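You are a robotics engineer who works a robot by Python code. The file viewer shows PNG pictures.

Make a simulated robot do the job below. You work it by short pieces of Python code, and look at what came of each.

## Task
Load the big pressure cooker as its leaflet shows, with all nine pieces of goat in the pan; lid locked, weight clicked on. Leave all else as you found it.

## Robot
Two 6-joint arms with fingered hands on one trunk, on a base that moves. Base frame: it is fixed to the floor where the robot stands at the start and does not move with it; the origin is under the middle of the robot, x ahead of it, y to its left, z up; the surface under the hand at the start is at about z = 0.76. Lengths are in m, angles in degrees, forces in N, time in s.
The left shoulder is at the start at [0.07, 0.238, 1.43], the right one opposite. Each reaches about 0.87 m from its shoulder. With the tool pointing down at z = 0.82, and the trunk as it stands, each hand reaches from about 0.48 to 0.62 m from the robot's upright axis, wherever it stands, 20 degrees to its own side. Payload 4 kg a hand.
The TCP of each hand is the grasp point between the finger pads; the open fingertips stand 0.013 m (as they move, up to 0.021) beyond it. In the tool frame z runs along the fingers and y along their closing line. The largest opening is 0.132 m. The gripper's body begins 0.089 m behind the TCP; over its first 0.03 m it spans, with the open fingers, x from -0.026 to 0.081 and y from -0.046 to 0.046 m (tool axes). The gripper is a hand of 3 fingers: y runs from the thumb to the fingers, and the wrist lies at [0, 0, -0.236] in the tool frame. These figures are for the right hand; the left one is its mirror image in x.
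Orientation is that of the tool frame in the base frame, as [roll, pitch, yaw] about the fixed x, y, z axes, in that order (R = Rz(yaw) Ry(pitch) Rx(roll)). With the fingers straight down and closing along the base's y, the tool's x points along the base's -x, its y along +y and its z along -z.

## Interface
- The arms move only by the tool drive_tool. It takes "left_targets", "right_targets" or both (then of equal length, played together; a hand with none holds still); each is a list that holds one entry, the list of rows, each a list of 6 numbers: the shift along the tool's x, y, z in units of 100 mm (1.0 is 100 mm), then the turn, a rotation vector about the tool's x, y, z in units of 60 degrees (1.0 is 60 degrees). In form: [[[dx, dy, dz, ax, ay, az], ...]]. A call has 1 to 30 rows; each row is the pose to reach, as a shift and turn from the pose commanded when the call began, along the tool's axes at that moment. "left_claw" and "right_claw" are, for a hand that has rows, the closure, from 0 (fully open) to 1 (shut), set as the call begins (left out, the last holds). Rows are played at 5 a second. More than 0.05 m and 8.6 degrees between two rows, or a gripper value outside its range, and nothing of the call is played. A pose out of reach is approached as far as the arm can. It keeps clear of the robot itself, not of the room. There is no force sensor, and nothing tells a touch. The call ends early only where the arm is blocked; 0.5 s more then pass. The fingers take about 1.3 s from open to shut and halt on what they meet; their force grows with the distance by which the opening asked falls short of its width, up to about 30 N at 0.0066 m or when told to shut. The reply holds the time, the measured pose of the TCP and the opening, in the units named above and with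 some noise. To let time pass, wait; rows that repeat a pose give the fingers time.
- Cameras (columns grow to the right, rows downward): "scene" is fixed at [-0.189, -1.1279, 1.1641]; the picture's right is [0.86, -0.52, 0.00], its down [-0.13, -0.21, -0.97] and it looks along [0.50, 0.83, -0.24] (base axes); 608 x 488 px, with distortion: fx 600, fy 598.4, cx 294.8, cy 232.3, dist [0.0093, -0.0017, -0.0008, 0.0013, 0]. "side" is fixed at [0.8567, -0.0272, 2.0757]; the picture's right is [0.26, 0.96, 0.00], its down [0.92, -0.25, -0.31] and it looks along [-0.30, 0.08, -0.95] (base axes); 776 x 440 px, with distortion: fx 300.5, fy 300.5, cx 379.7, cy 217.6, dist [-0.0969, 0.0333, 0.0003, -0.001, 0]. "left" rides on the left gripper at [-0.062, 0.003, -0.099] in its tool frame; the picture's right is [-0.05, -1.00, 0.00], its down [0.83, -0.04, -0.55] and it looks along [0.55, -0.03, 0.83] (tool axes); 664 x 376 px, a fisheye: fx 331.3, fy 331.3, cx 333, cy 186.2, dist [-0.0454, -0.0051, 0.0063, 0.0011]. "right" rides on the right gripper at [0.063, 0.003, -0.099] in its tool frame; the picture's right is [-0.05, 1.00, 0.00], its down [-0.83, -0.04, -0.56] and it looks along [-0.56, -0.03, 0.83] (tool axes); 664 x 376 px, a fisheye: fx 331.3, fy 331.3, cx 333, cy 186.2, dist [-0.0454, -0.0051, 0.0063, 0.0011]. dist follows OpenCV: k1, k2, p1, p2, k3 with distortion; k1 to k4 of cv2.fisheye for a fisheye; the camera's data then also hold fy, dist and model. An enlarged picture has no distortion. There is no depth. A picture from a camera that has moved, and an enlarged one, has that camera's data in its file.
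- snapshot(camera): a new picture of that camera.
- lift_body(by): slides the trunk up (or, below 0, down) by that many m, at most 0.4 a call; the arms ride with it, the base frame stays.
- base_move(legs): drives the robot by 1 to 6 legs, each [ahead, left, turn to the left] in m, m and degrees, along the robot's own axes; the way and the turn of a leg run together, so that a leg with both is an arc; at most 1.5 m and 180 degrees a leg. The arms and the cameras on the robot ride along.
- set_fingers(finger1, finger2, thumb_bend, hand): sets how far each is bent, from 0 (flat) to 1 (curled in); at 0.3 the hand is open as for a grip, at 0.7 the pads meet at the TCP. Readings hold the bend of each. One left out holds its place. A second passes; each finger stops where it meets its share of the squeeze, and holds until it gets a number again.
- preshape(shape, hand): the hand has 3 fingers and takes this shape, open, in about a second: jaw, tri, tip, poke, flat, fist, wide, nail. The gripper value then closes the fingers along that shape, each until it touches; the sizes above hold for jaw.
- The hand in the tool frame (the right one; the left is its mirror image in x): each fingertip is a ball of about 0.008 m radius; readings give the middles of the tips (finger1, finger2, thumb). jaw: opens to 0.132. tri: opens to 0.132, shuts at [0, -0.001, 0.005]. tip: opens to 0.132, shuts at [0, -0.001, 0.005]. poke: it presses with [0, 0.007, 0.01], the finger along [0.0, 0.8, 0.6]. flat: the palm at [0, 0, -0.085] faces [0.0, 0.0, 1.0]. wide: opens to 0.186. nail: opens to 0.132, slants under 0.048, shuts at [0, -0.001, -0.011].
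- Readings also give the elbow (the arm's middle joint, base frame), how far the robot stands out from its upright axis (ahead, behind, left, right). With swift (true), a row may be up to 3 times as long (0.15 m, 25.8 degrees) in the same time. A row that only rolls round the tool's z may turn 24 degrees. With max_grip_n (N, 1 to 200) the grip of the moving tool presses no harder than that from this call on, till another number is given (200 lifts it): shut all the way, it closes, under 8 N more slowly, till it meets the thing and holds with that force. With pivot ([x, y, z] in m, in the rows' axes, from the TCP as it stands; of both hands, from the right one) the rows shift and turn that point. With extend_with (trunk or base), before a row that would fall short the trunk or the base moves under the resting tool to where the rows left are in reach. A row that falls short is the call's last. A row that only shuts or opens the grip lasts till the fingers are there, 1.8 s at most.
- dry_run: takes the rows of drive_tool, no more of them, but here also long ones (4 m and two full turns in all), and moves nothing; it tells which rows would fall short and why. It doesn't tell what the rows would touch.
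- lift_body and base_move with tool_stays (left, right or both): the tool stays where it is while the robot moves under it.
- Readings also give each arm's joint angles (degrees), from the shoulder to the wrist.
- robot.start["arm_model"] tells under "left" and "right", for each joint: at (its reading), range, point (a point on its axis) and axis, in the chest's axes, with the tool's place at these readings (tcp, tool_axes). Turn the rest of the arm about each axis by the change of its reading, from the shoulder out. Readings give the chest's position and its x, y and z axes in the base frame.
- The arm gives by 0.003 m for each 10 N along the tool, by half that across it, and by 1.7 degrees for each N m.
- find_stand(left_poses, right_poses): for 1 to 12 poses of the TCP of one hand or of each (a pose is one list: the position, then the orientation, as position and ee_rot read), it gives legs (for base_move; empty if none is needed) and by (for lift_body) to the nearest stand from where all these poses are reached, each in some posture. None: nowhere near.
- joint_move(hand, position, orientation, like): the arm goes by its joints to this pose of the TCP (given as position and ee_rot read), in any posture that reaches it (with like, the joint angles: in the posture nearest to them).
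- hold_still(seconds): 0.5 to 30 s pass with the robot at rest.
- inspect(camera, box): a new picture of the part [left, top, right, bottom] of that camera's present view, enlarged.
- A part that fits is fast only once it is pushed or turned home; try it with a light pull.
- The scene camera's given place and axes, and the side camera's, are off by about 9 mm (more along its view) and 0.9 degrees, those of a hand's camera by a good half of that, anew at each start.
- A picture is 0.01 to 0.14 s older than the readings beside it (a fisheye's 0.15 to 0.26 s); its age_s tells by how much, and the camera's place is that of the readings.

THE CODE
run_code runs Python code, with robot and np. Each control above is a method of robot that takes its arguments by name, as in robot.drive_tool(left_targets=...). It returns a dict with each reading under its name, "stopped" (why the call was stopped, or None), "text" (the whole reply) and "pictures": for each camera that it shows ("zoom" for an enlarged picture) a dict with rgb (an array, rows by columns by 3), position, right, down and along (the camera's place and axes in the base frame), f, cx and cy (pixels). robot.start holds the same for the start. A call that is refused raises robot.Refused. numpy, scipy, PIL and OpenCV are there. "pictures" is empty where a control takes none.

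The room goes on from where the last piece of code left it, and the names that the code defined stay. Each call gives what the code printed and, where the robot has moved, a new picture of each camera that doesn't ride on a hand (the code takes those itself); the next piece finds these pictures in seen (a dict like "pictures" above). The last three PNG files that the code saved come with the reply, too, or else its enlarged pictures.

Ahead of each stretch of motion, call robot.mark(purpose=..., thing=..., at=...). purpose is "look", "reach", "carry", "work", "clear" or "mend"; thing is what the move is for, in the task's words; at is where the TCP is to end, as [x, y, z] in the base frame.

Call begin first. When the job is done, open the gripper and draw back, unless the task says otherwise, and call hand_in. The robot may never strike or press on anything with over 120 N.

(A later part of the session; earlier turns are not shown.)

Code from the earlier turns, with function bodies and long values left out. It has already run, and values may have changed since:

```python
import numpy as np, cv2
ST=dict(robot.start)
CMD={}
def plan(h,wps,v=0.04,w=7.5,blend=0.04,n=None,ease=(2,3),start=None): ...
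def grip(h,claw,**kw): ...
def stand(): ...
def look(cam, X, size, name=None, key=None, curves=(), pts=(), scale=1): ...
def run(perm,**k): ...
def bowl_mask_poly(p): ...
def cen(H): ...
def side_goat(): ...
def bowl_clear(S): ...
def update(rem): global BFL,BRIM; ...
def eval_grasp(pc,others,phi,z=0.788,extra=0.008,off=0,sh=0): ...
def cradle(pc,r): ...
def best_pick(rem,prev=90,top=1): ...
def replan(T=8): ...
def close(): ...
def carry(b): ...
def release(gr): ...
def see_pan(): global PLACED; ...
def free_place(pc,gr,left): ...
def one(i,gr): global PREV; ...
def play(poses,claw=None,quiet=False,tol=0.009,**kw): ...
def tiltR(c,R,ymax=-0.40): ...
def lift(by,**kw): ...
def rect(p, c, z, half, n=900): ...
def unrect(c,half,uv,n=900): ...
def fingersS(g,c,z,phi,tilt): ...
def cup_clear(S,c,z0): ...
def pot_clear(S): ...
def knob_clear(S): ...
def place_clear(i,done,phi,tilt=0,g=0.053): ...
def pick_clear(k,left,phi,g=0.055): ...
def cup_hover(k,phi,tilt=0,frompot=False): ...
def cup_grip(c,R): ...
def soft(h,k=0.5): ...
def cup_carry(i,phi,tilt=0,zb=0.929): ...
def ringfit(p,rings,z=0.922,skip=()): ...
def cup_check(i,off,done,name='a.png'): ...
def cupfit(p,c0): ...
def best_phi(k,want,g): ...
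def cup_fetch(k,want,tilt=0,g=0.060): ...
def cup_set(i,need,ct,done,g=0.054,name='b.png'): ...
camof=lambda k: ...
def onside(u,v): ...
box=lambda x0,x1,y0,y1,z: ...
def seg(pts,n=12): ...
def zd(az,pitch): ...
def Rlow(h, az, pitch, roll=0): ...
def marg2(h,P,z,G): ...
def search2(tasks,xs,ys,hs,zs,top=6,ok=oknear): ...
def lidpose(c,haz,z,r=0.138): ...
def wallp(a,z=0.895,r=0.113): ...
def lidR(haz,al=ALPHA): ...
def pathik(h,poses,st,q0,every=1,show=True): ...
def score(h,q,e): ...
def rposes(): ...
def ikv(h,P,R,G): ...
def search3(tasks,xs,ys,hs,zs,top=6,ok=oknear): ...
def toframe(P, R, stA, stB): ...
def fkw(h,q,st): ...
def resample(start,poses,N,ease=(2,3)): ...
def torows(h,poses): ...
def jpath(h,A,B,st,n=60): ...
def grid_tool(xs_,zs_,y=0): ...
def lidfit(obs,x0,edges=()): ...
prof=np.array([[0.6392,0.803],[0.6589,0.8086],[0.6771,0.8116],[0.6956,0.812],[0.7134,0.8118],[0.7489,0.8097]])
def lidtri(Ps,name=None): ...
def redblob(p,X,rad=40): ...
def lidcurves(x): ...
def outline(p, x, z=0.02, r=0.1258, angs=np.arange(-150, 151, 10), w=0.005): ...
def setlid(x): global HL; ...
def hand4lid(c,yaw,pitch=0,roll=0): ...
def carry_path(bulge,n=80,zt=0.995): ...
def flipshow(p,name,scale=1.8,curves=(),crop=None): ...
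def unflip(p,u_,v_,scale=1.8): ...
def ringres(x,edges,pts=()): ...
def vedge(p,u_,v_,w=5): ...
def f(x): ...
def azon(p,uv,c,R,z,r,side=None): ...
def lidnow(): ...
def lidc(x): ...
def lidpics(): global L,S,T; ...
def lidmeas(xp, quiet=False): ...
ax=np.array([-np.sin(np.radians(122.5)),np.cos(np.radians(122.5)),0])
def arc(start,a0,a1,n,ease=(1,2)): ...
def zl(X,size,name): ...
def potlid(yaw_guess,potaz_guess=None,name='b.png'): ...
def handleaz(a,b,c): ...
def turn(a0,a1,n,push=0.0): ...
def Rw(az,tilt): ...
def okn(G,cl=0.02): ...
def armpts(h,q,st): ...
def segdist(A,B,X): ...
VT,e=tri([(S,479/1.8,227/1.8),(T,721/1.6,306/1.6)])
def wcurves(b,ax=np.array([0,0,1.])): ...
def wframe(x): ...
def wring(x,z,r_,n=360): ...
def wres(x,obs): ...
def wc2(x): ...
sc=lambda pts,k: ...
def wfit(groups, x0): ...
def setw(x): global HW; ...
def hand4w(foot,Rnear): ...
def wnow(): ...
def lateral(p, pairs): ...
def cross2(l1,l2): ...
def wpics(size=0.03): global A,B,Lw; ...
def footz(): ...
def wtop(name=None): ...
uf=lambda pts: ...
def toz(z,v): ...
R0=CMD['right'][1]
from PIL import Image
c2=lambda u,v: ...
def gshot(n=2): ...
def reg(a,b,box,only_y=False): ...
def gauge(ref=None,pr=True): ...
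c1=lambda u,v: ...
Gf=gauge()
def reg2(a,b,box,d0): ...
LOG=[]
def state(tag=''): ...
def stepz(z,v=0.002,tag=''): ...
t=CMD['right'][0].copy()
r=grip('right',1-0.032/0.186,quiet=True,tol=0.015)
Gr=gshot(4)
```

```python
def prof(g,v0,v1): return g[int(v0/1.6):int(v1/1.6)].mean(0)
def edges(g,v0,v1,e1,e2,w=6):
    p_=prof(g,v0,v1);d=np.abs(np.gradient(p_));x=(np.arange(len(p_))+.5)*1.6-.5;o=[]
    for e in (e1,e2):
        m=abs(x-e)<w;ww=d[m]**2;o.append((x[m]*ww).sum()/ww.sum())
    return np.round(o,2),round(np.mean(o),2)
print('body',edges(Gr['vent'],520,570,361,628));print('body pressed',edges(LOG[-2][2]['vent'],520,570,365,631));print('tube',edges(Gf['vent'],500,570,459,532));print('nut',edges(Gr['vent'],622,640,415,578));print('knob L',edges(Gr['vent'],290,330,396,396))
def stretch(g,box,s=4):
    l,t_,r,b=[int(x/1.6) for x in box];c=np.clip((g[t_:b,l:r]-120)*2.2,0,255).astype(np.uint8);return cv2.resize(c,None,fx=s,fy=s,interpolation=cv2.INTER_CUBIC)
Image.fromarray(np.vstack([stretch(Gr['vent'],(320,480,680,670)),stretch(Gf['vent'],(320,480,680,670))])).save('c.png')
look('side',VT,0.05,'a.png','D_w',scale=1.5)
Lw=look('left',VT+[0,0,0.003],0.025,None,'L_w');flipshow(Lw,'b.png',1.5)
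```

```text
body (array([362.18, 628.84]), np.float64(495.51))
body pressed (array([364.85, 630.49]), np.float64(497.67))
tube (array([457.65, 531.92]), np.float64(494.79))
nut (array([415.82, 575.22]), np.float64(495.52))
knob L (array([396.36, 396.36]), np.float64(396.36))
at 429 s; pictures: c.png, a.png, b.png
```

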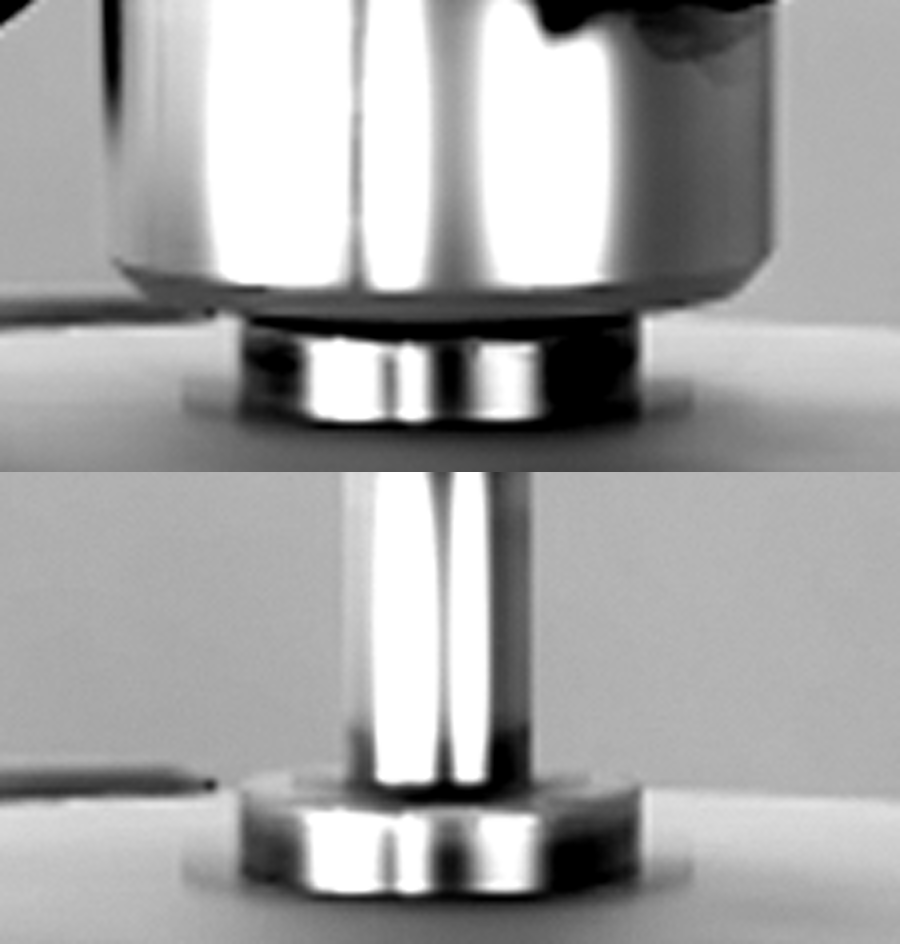

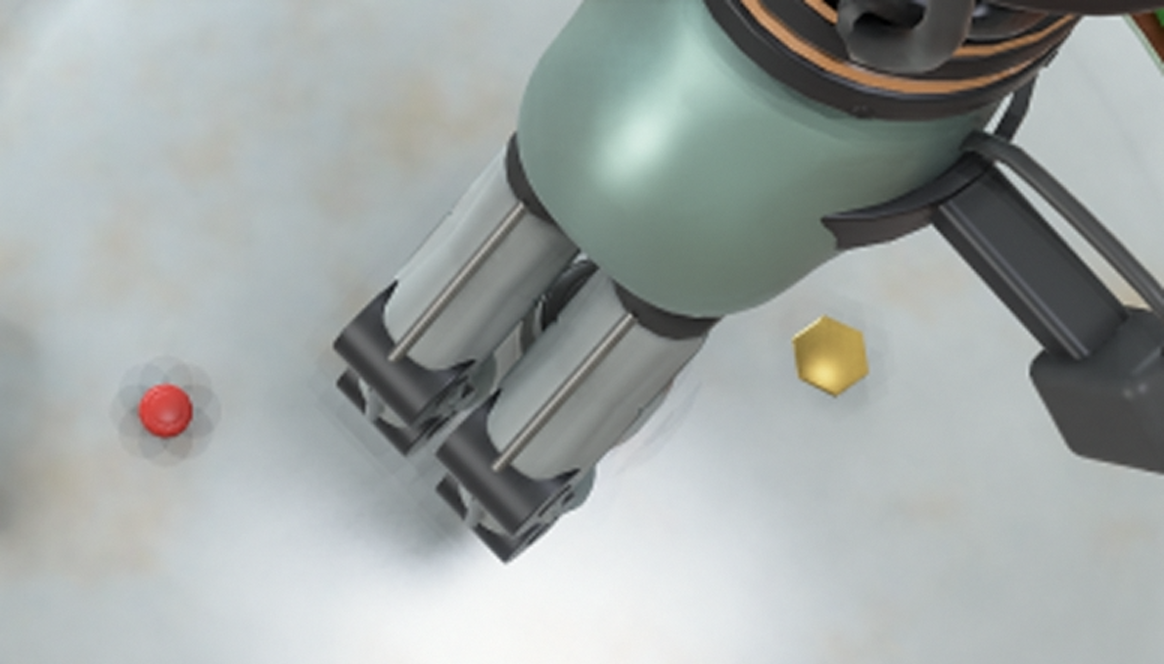

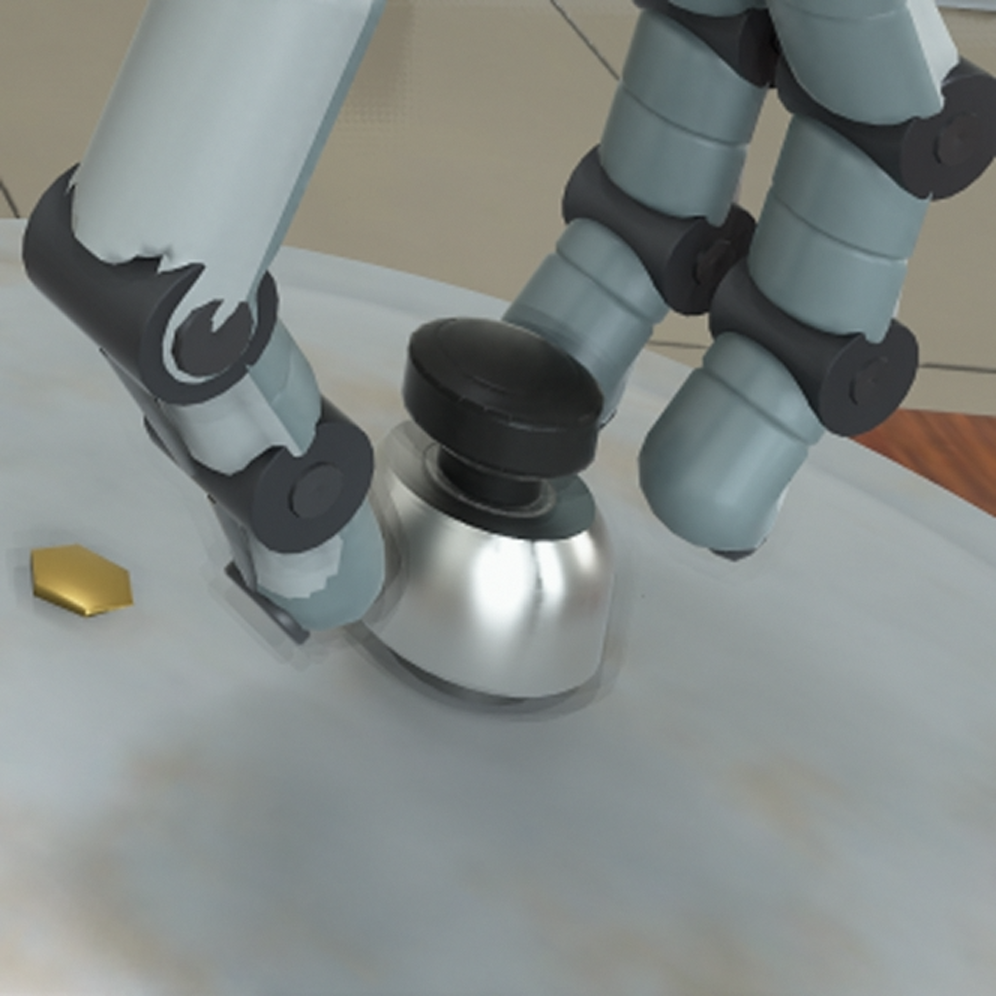

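```python
from scipy.spatial.transform import Rotation as Rot
ax_=R0[:,0].copy();ax_[2]=0;ax_/=np.linalg.norm(ax_)
best=None
for sg in (1,-1):
    R1=Rot.from_rotvec(ax_*np.radians(6.0*sg)).as_matrix()@R0
    if best is None or abs(R1[2,1])<abs(best[2,1]): best=R1
R1=best;print(R1.round(3))
tipc=CMD['right'][0]+R0[:,2]*0.0045
# thumb ball centre to z 1.0160
tipc[2]=1.0160+0.0188*R1[2,1]
P1=tipc-R1[:,2]*0.0045;print(P1, 'finger z',tipc[2]+0.0145*R1[2,1])
print(robot.dry_run(right_targets=[torows('right',[(P1,R1),(P1+[0,0,0.005],R1)])])['text'][:500])
try: print(ikv('right',P1+[0,0,0.005],R1,np.array([stand()])))
except Exception as e: print(e)
```

```text
[[ 0.901  0.429  0.068]
 [ 0.432 -0.902 -0.03 ]
 [ 0.049  0.057 -0.997]]
[0.6748 0.2297 1.0216] finger z 1.017885391181924
every row is in reach
right fingertips at the last pose, as now bent (base frame): [[0.697, 0.213, 1.024], [0.675, 0.203, 1.023], [0.664, 0.253, 1.021]]
(array([[  26.2443,    0.4811,   -0.    ,   79.1303,   -3.8425, -104.4446,  115.8593]]), array([9.4811]))
at 429 s; pictures: scene, side
```

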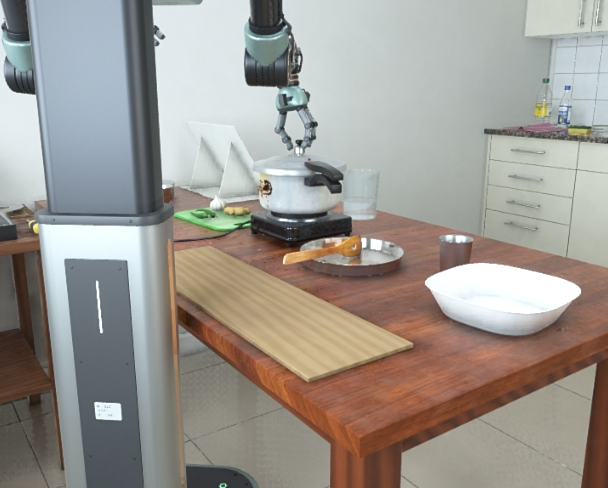

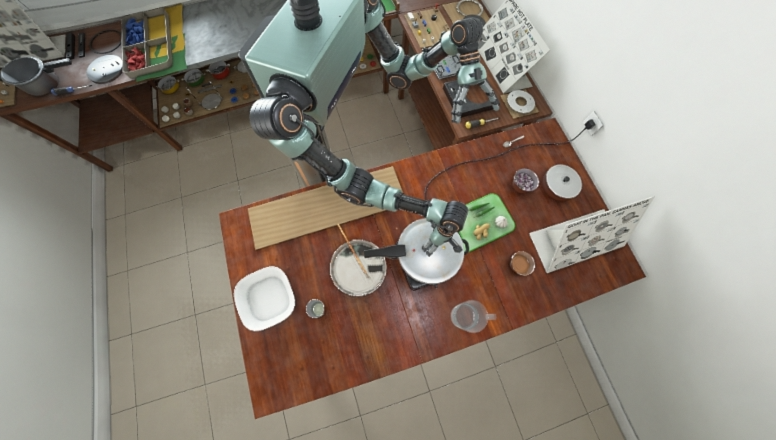

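```python
robot.mark(purpose='reach',thing='weight',at=[float(x) for x in P1])
play({'right':plan('right',[(P1,R1)],v=0.003,w=2.0,ease=(1,2))},quiet=True)
print('knob',wtop())
r=grip('right',1.0,max_grip_n=1,quiet=True)
print(r['right_finger_gap'],r['right_fingertips'],r['right_position'],'knob',wtop())
wpics()
```

```text
knob 1.02296
0.0138 [[0.0121, 0.0174, 0.0048], [-0.0126, 0.0159, 0.0054], [-0.0001, -0.0155, 0.0047]] [0.6755, 0.2292, 1.0208] knob 1.02296
at 432 s; pictures: scene, side, a.png, b.png
```

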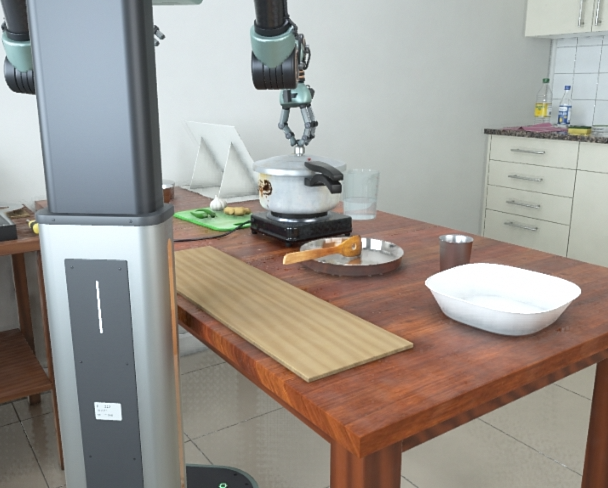

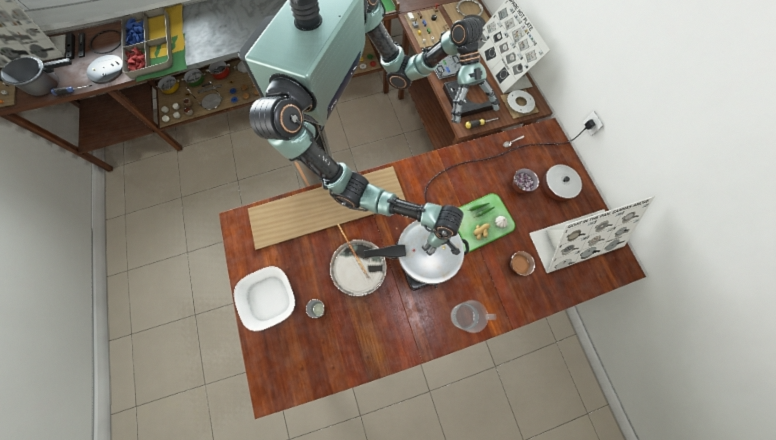

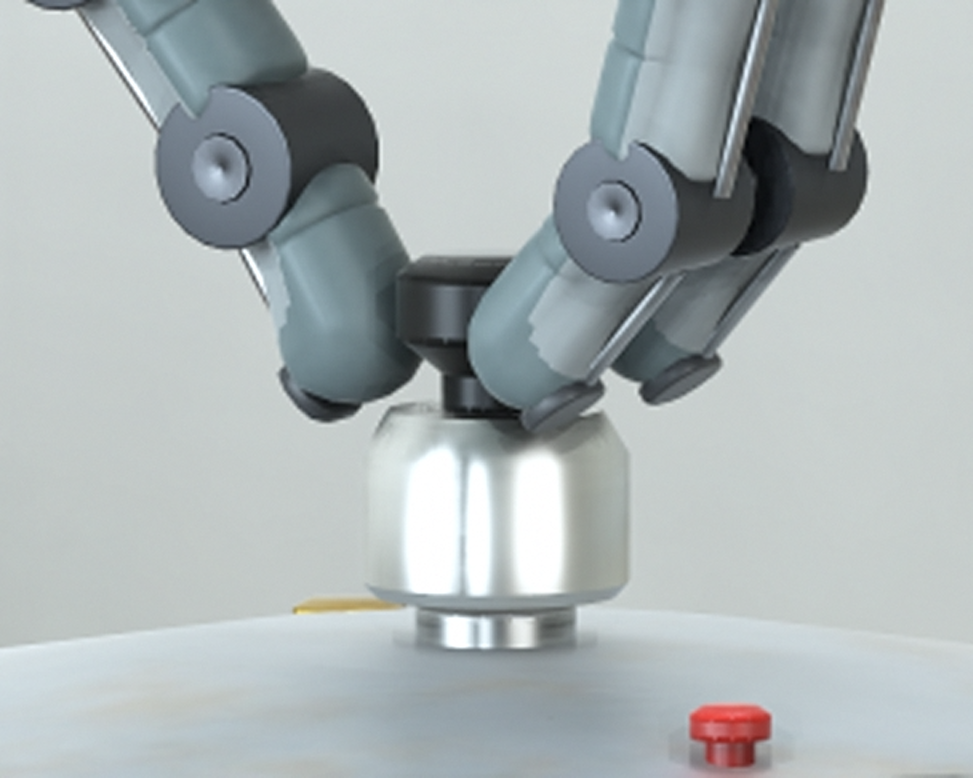

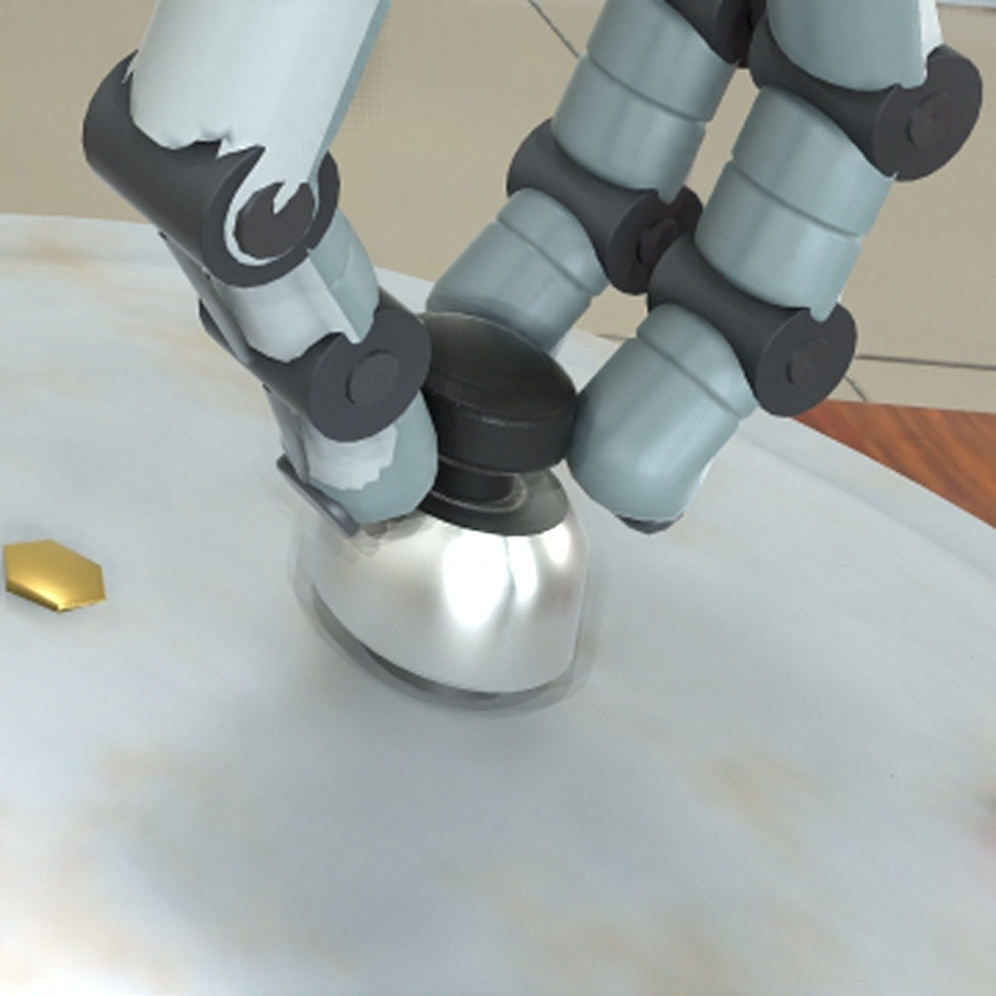

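```python
RW={'knobtop':[int(x/1.6) for x in (425,240,490,300)],'skirtL':[int(x/1.6) for x in (350,570,420,598)],'skirtR':[int(x/1.6) for x in (590,540,645,612)]}
def wshift(tag=''):
    g=gshot(2);print(tag,' '.join('%s(%.0f,%.0f)'%(k_,*(reg(Gr['vent'],g['vent'],b)*[1,-1]/5.65*1000)) for k_,b in RW.items()),'um; knob',wtop());return g
Gp=wshift('pinched')
t=CMD['right'][0]+[0,0,0.004]
robot.mark(purpose='work',thing='weight',at=[float(x) for x in t])
r=play({'right':plan('right',[(t,R1)],v=0.0008,ease=(1,2))},quiet=True)
print(r['right_finger_gap'],r['right_fingertips'],r['right_position'])
Gq=wshift('pulled');wpics()
```

```text
pinched knobtop(-235,12) skirtL(8,0) skirtR(-3,-49) um; knob 1.02296
0.0144 [[0.0121, 0.0174, 0.0048], [-0.0117, 0.017, 0.0051], [-0.0001, -0.0155, 0.0047]] [0.6758, 0.2288, 1.0263]
pulled knobtop(-392,128) skirtL(14,2) skirtR(5,-39) um; knob 1.02299
at 433 s; pictures: scene, side, a.png, b.png
```

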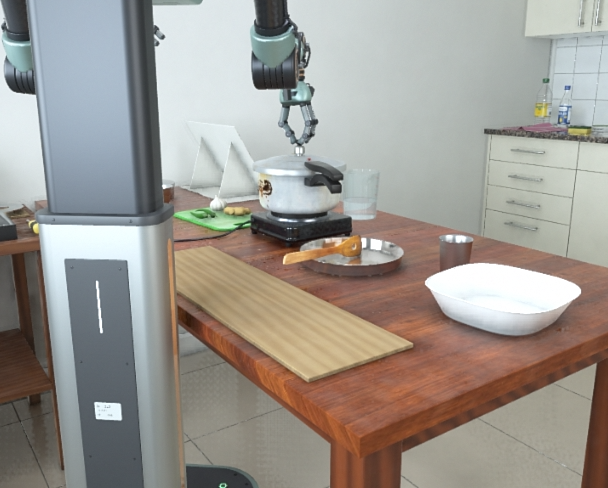

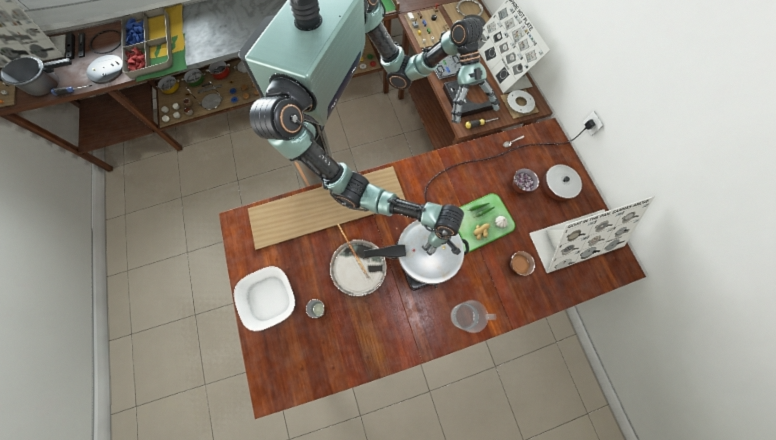

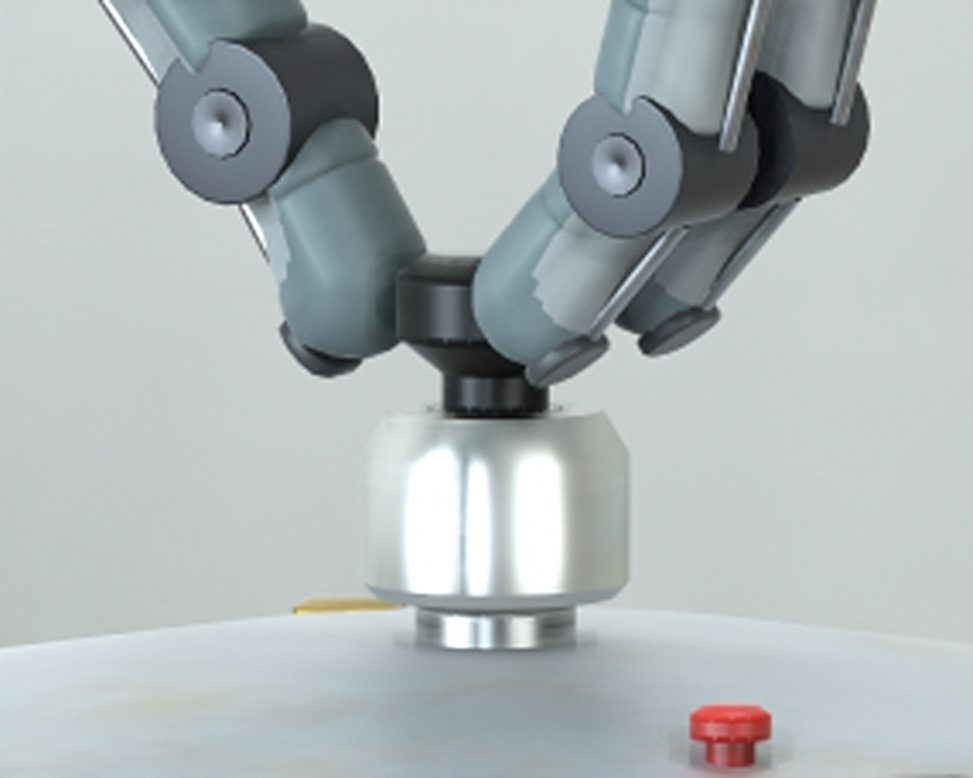

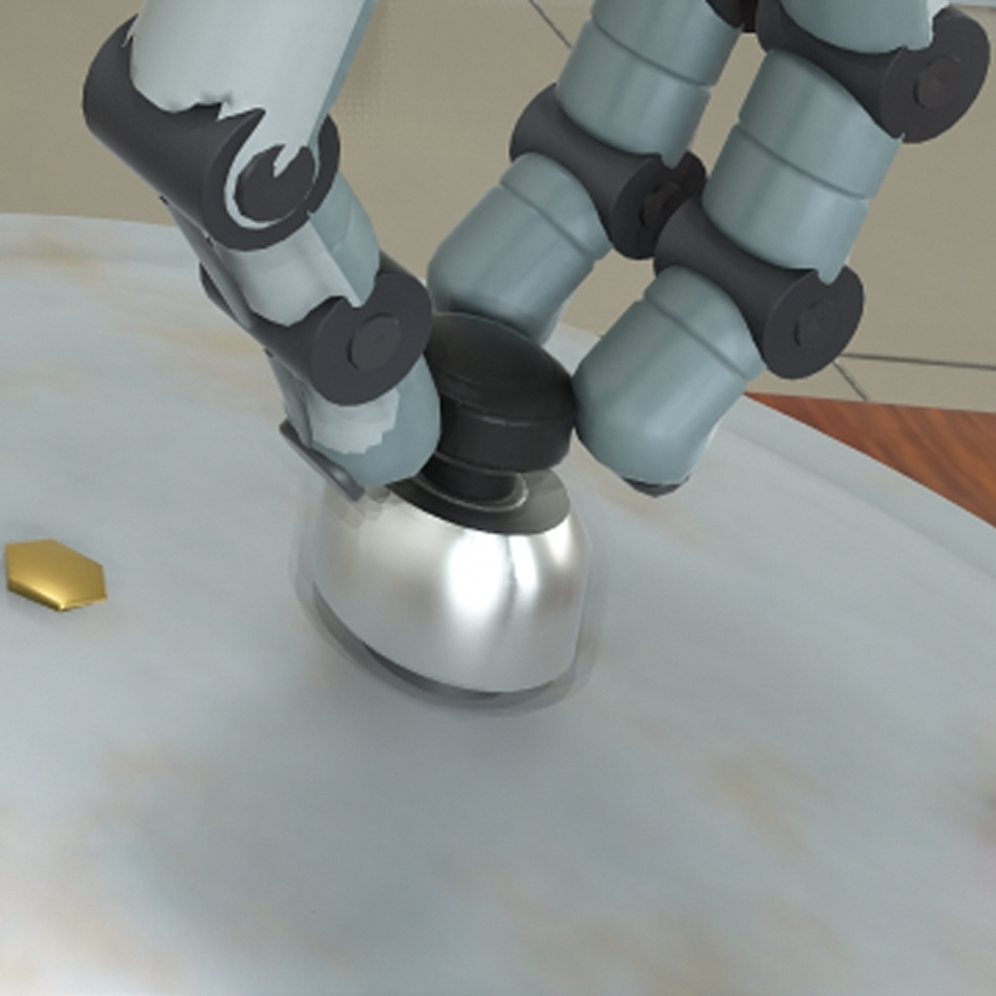

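```python
def lean(R,az,deg):
    a=np.radians(az);axis=np.array([np.sin(a),-np.cos(a),0.]);return Rot.from_rotvec(axis*np.radians(deg)).as_matrix()@R
p0=CMD['right'][0].copy()
Wa=(p0+[0.002,-0.002,0.045],lean(R1,40,7))
Rb=Rot.from_euler('z',-15,degrees=True).as_matrix()@lean(R1,40,35)
Wb=(np.array([0.72,0.0,1.17]),Rb)
print(Wa[1][:,2],Rb[:,2])
pl=plan('right',[Wa,Wb],v=0.03,w=6,blend=0.025,ease=(3,3))
for P_,R_ in pl:
    q_,m_=ikv('right',P_,R_,np.array([stand()]));print(P_.round(3),q_.round(0),m_.round(0))
print(robot.dry_run(right_targets=[torows('right',pl)])['text'][:300])
```

```text
[ 0.1613  0.0479 -0.9857] [ 0.5712  0.1924 -0.7979]
[0.675 0.229 1.034] [[  26.    1.   -0.   81.   -4. -105.  116.]] [10.]
[0.676 0.229 1.05 ] [[  24.    0.   -0.   86.   -5. -106.  116.]] [9.]
[0.678 0.219 1.071] [[  22.    1.   -0.   93.   -5. -108.  115.]] [7.]
[0.683 0.197 1.084] [[  18.    3.   -0.  101.   -4. -108.  117.]] [7.]
[0.687 0.172 1.095] [[  14.    7.   -0.  108.   -2. -108.  119.]] [7.]
[0.692 0.146 1.106] [[  10.   12.    0.  114.    2. -108.  123.]] [7.]
[0.697 0.12  1.117] [[   6.   18.    0.  120.    6. -107.  128.]] [8.]
[0.702 0.095 1.129] [[   1.   26.    0.  125.   11. -104.  135.]] [11.]
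[0.707 0.069 1.14 ] [[  -4.   36.    0.  130.   17. -100.  145.]] [14.]
[0.712 0.044 1.151] [[-12.  52.   0. 134.  24. -93. 160.]] [10.]
[0.716 0.022 1.16 ] [[ -24.   80.    0.  137.   31.  -77. -174.]] [-2.]
[0.719 0.007 1.167] [[ -35.   85.    0.  141.   21.  -75. -162.]] [-99.]
[0.72 0.   1.17] [[ -42.   85.    0.  144.   14.  -76. -156.]] [-99.]
right hand would fall short: row 11, 12, 13 (row 11: joint 6 at its end (1 is at the shoulder); short by 0.007 m and 1.0 degrees; the last pose is in reach with the trunk moved by -0.3 m; with extend_with the robot looks for a place from which the rows are in reach)
right fingertips at the last pose
at 433 s; pictures: scene, side
```

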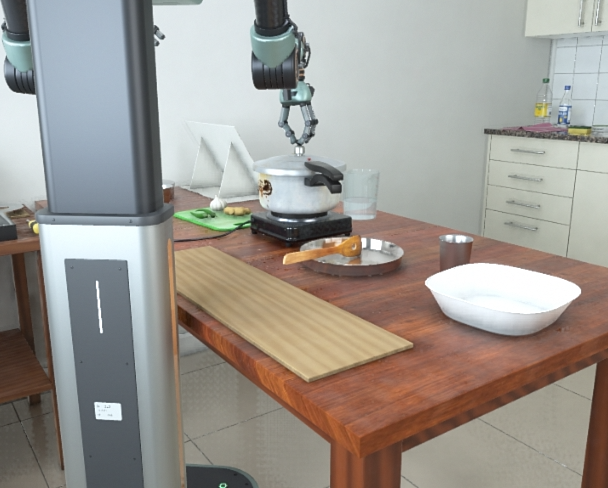

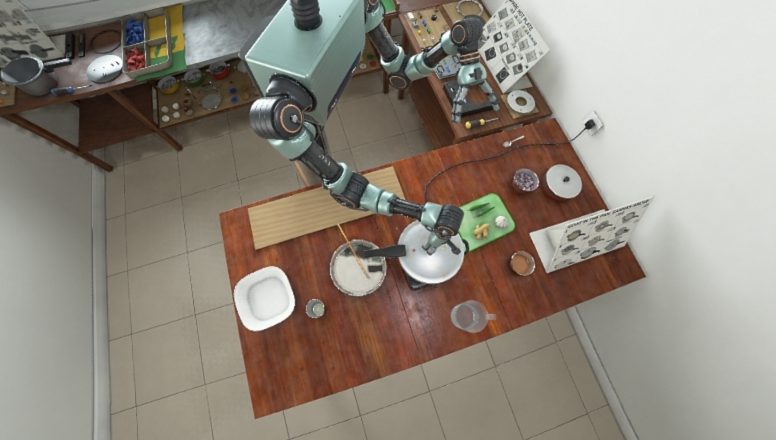

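```python
Wb=(np.array([0.79,0.07,1.16]),Rot.from_euler('z',-12,degrees=True).as_matrix()@lean(R1,40,33))
pl=plan('right',[Wa,Wb],v=0.03,w=6,blend=0.025,ease=(3,3))
ms=[]
for P_,R_ in pl:
    q_,m_=ikv('right',P_,R_,np.array([stand()]));ms.append(float(m_[0]))
print(np.round(ms),q_.round(0))
assert min(ms)>4
robot.mark(purpose='clear',thing='weight',at=[float(x) for x in Wb[0]])
r=play({'right':[(p0+[0,0,0.001],R1)]+pl},{'right':0.0},quiet=True,max_grip_n=30)
print(r['right_finger_gap'],r['right_position'],r['stopped'])
g=wshift('after retreat');gauge(Gr);wpics()
```

```text
[10.  9.  8.  8.  9. 10. 12. 14. 18. 22. 24. 22.] [[ -1.  49.   0. 121.  25. -87. 150.]]
0.186 [0.7895, 0.0683, 1.1617] None
after retreat knobtop(19,-64) skirtL(25,-4) skirtR(16,47) um; knob 1.02294
brass(-45,28.9) red(57,-36.7) nut(4,23.0) tail(-40,28.6) root(-132,-167.2) ptail(-9,-5.5) logo(2,-1.3) um
at 437 s; pictures: scene, side, a.png, b.png
```

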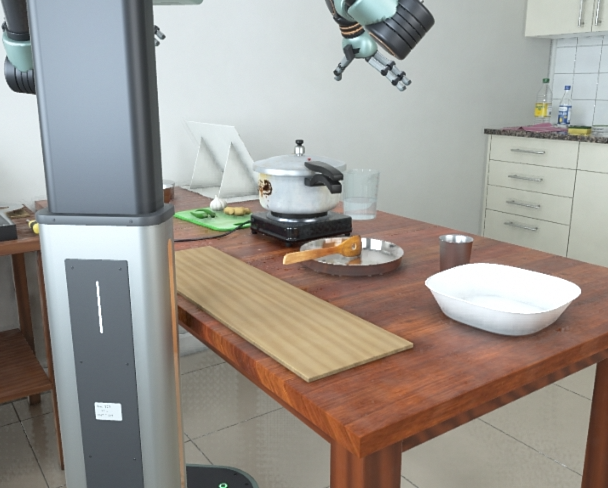

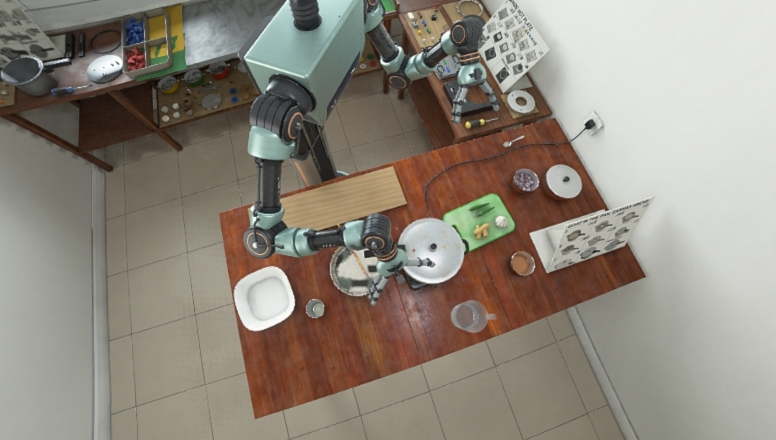

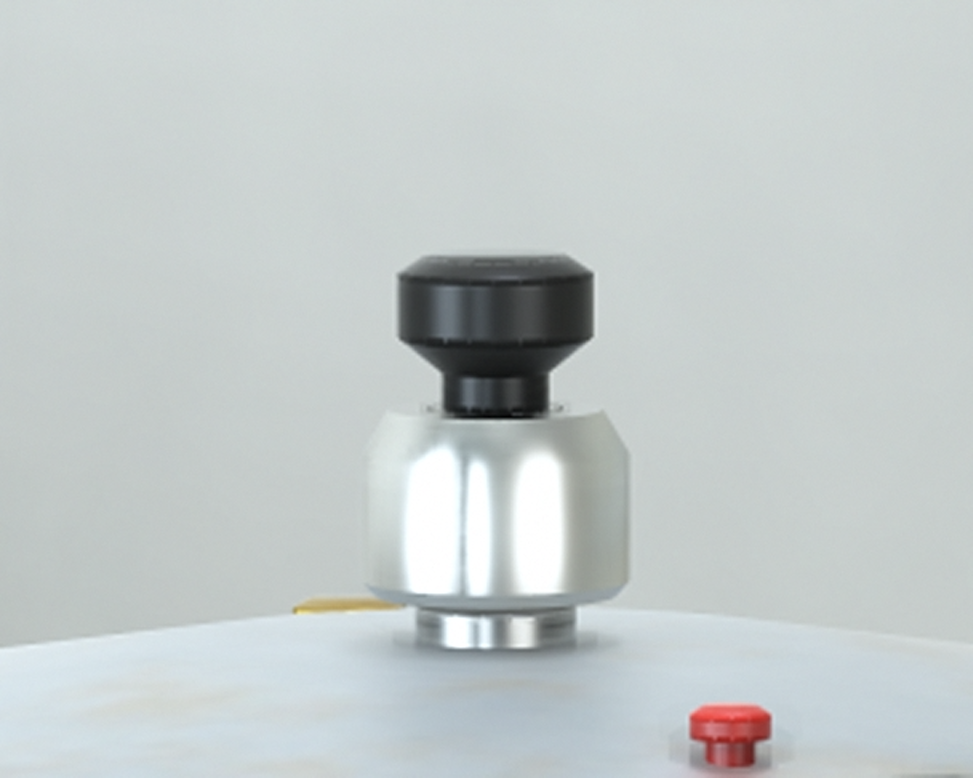

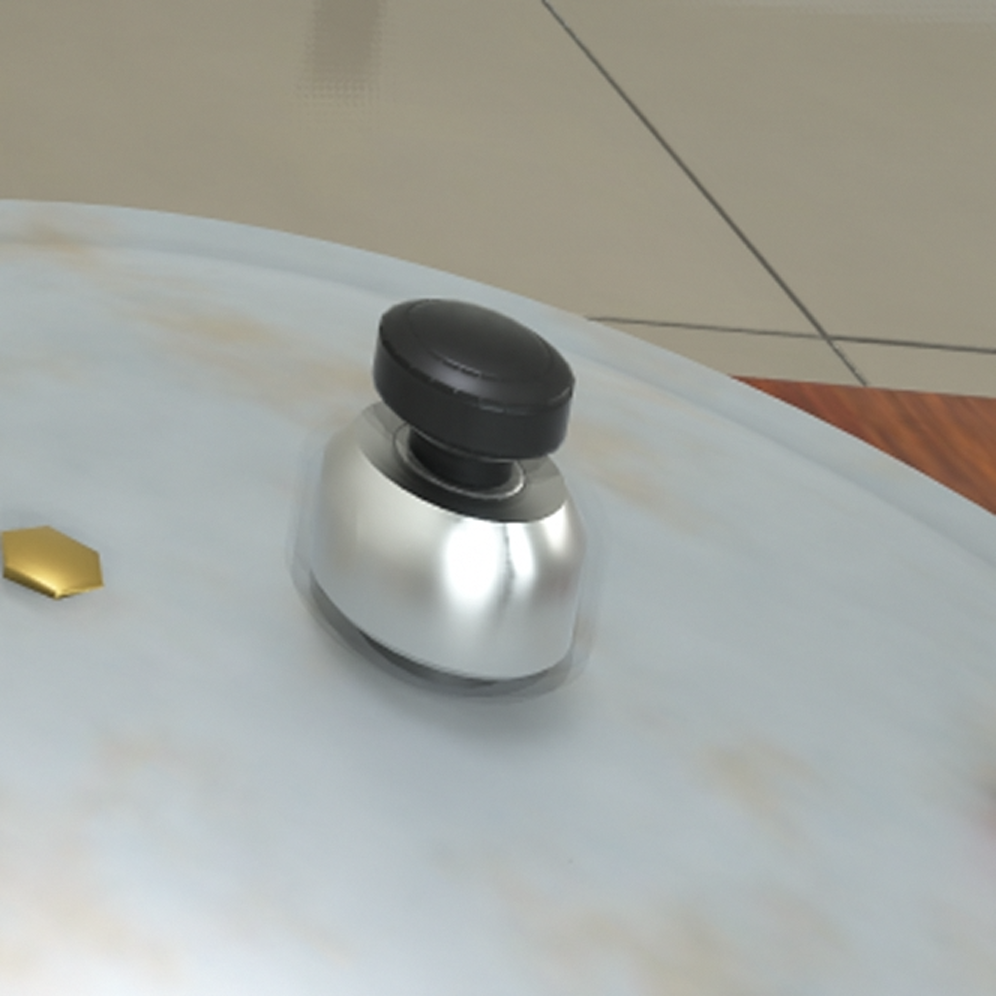

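```python
s0=robot.start['pictures'];now={c:robot.snapshot(camera=c)['pictures'][c] for c in ('scene','side')}
cr=lambda im:cv2.resize(im[100:425,210:670],None,fx=2.2,fy=2.2,interpolation=cv2.INTER_CUBIC)
Image.fromarray(np.vstack([cr(s0['side']['rgb']),cr(now['side']['rgb'])])).save('a.png')
z1=robot.inspect(camera='side',box=[525,190,660,285])['pictures']['zoom']['rgb']
Image.fromarray(cv2.resize(z1,None,fx=1.8,fy=1.8,interpolation=cv2.INTER_CUBIC)).save('b.png')
z2=robot.inspect(camera='scene',box=[235,125,385,255])['pictures']['zoom']['rgb']
z3=robot.inspect(camera='left',box=[0,0,664,376])['pictures']['zoom']['rgb'] if False else look('left',np.array([0.66,0.17,0.95]),0.16,None,'L_f')['rgb'][::-1,::-1]
h_=600;rs=lambda im:cv2.resize(np.ascontiguousarray(im),(int(im.shape[1]*h_/im.shape[0]),h_),interpolation=cv2.INTER_CUBIC)
Image.fromarray(np.hstack([rs(z2),rs(z3)])).save('c.png')
```

```text
at 437 s; pictures: a.png, b.png, c.png
```

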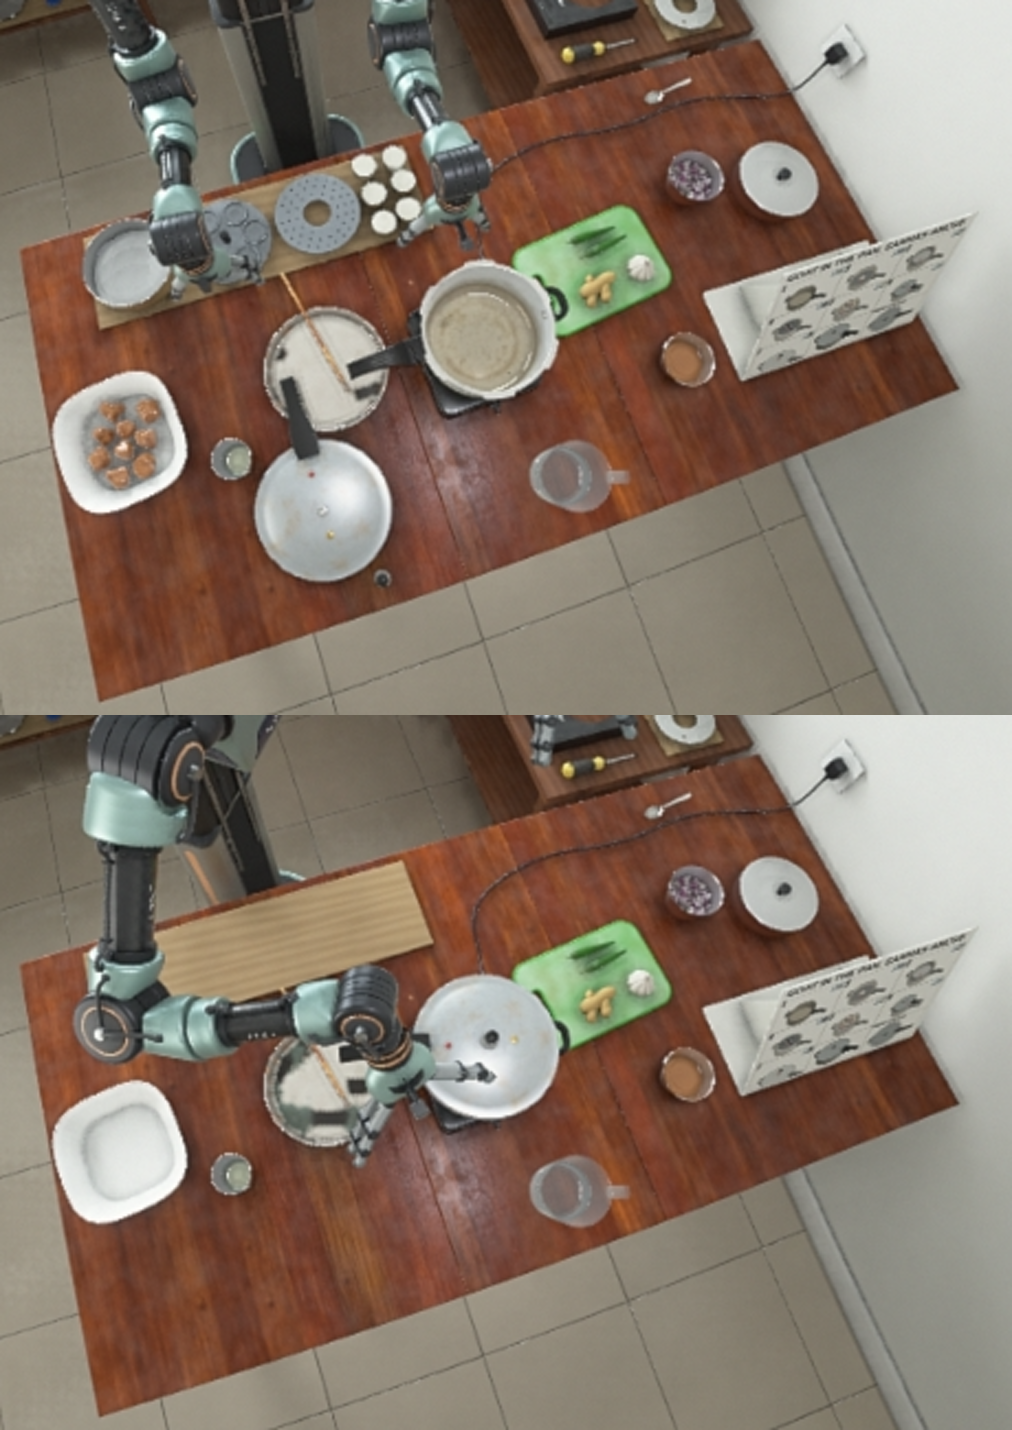

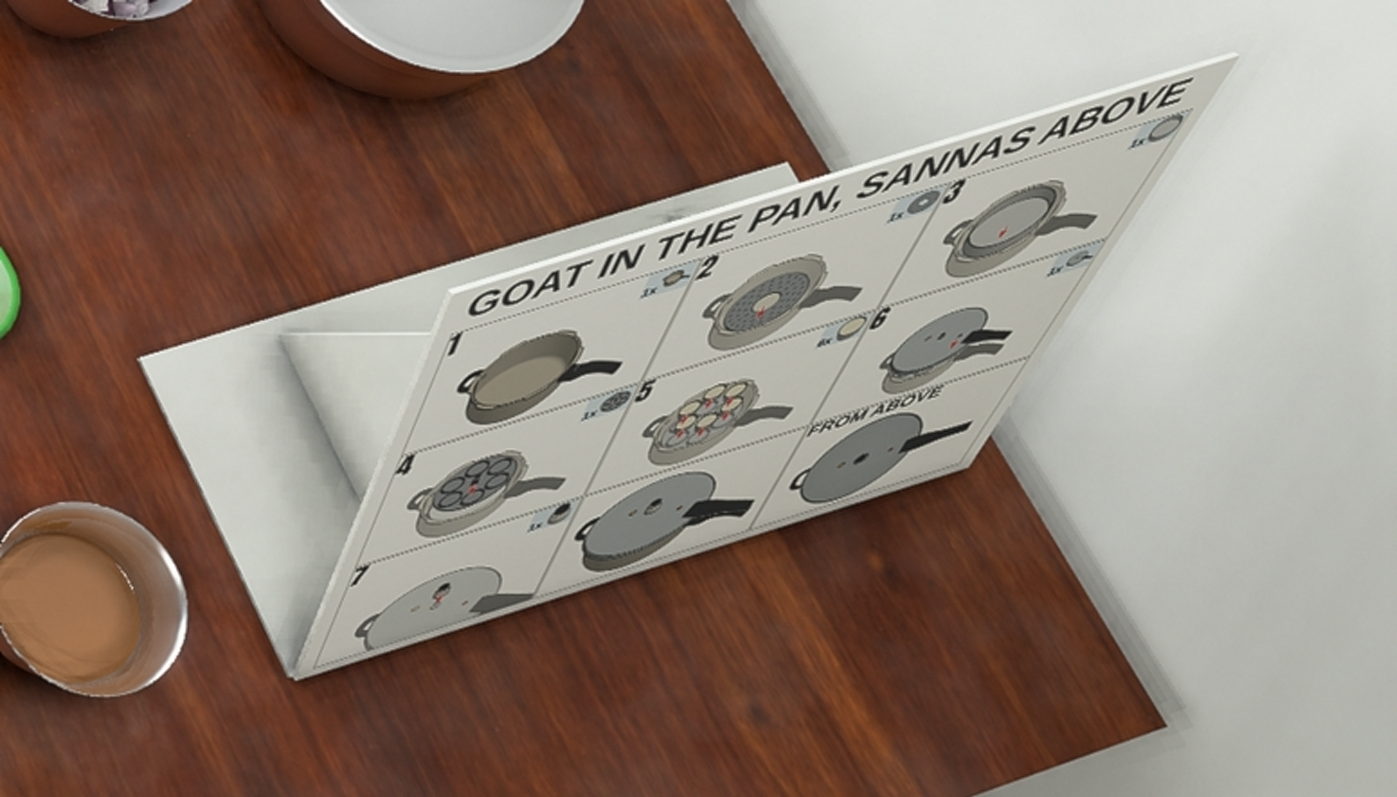

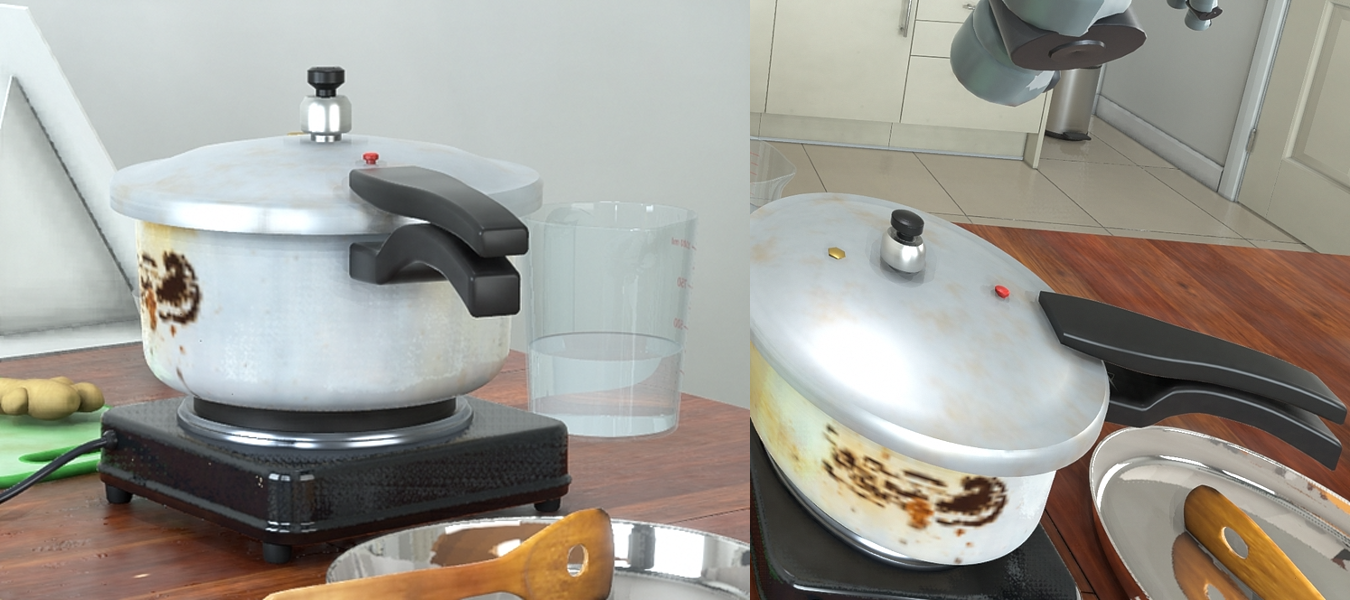

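Request:
hand_in()

```text
Handed in.
```

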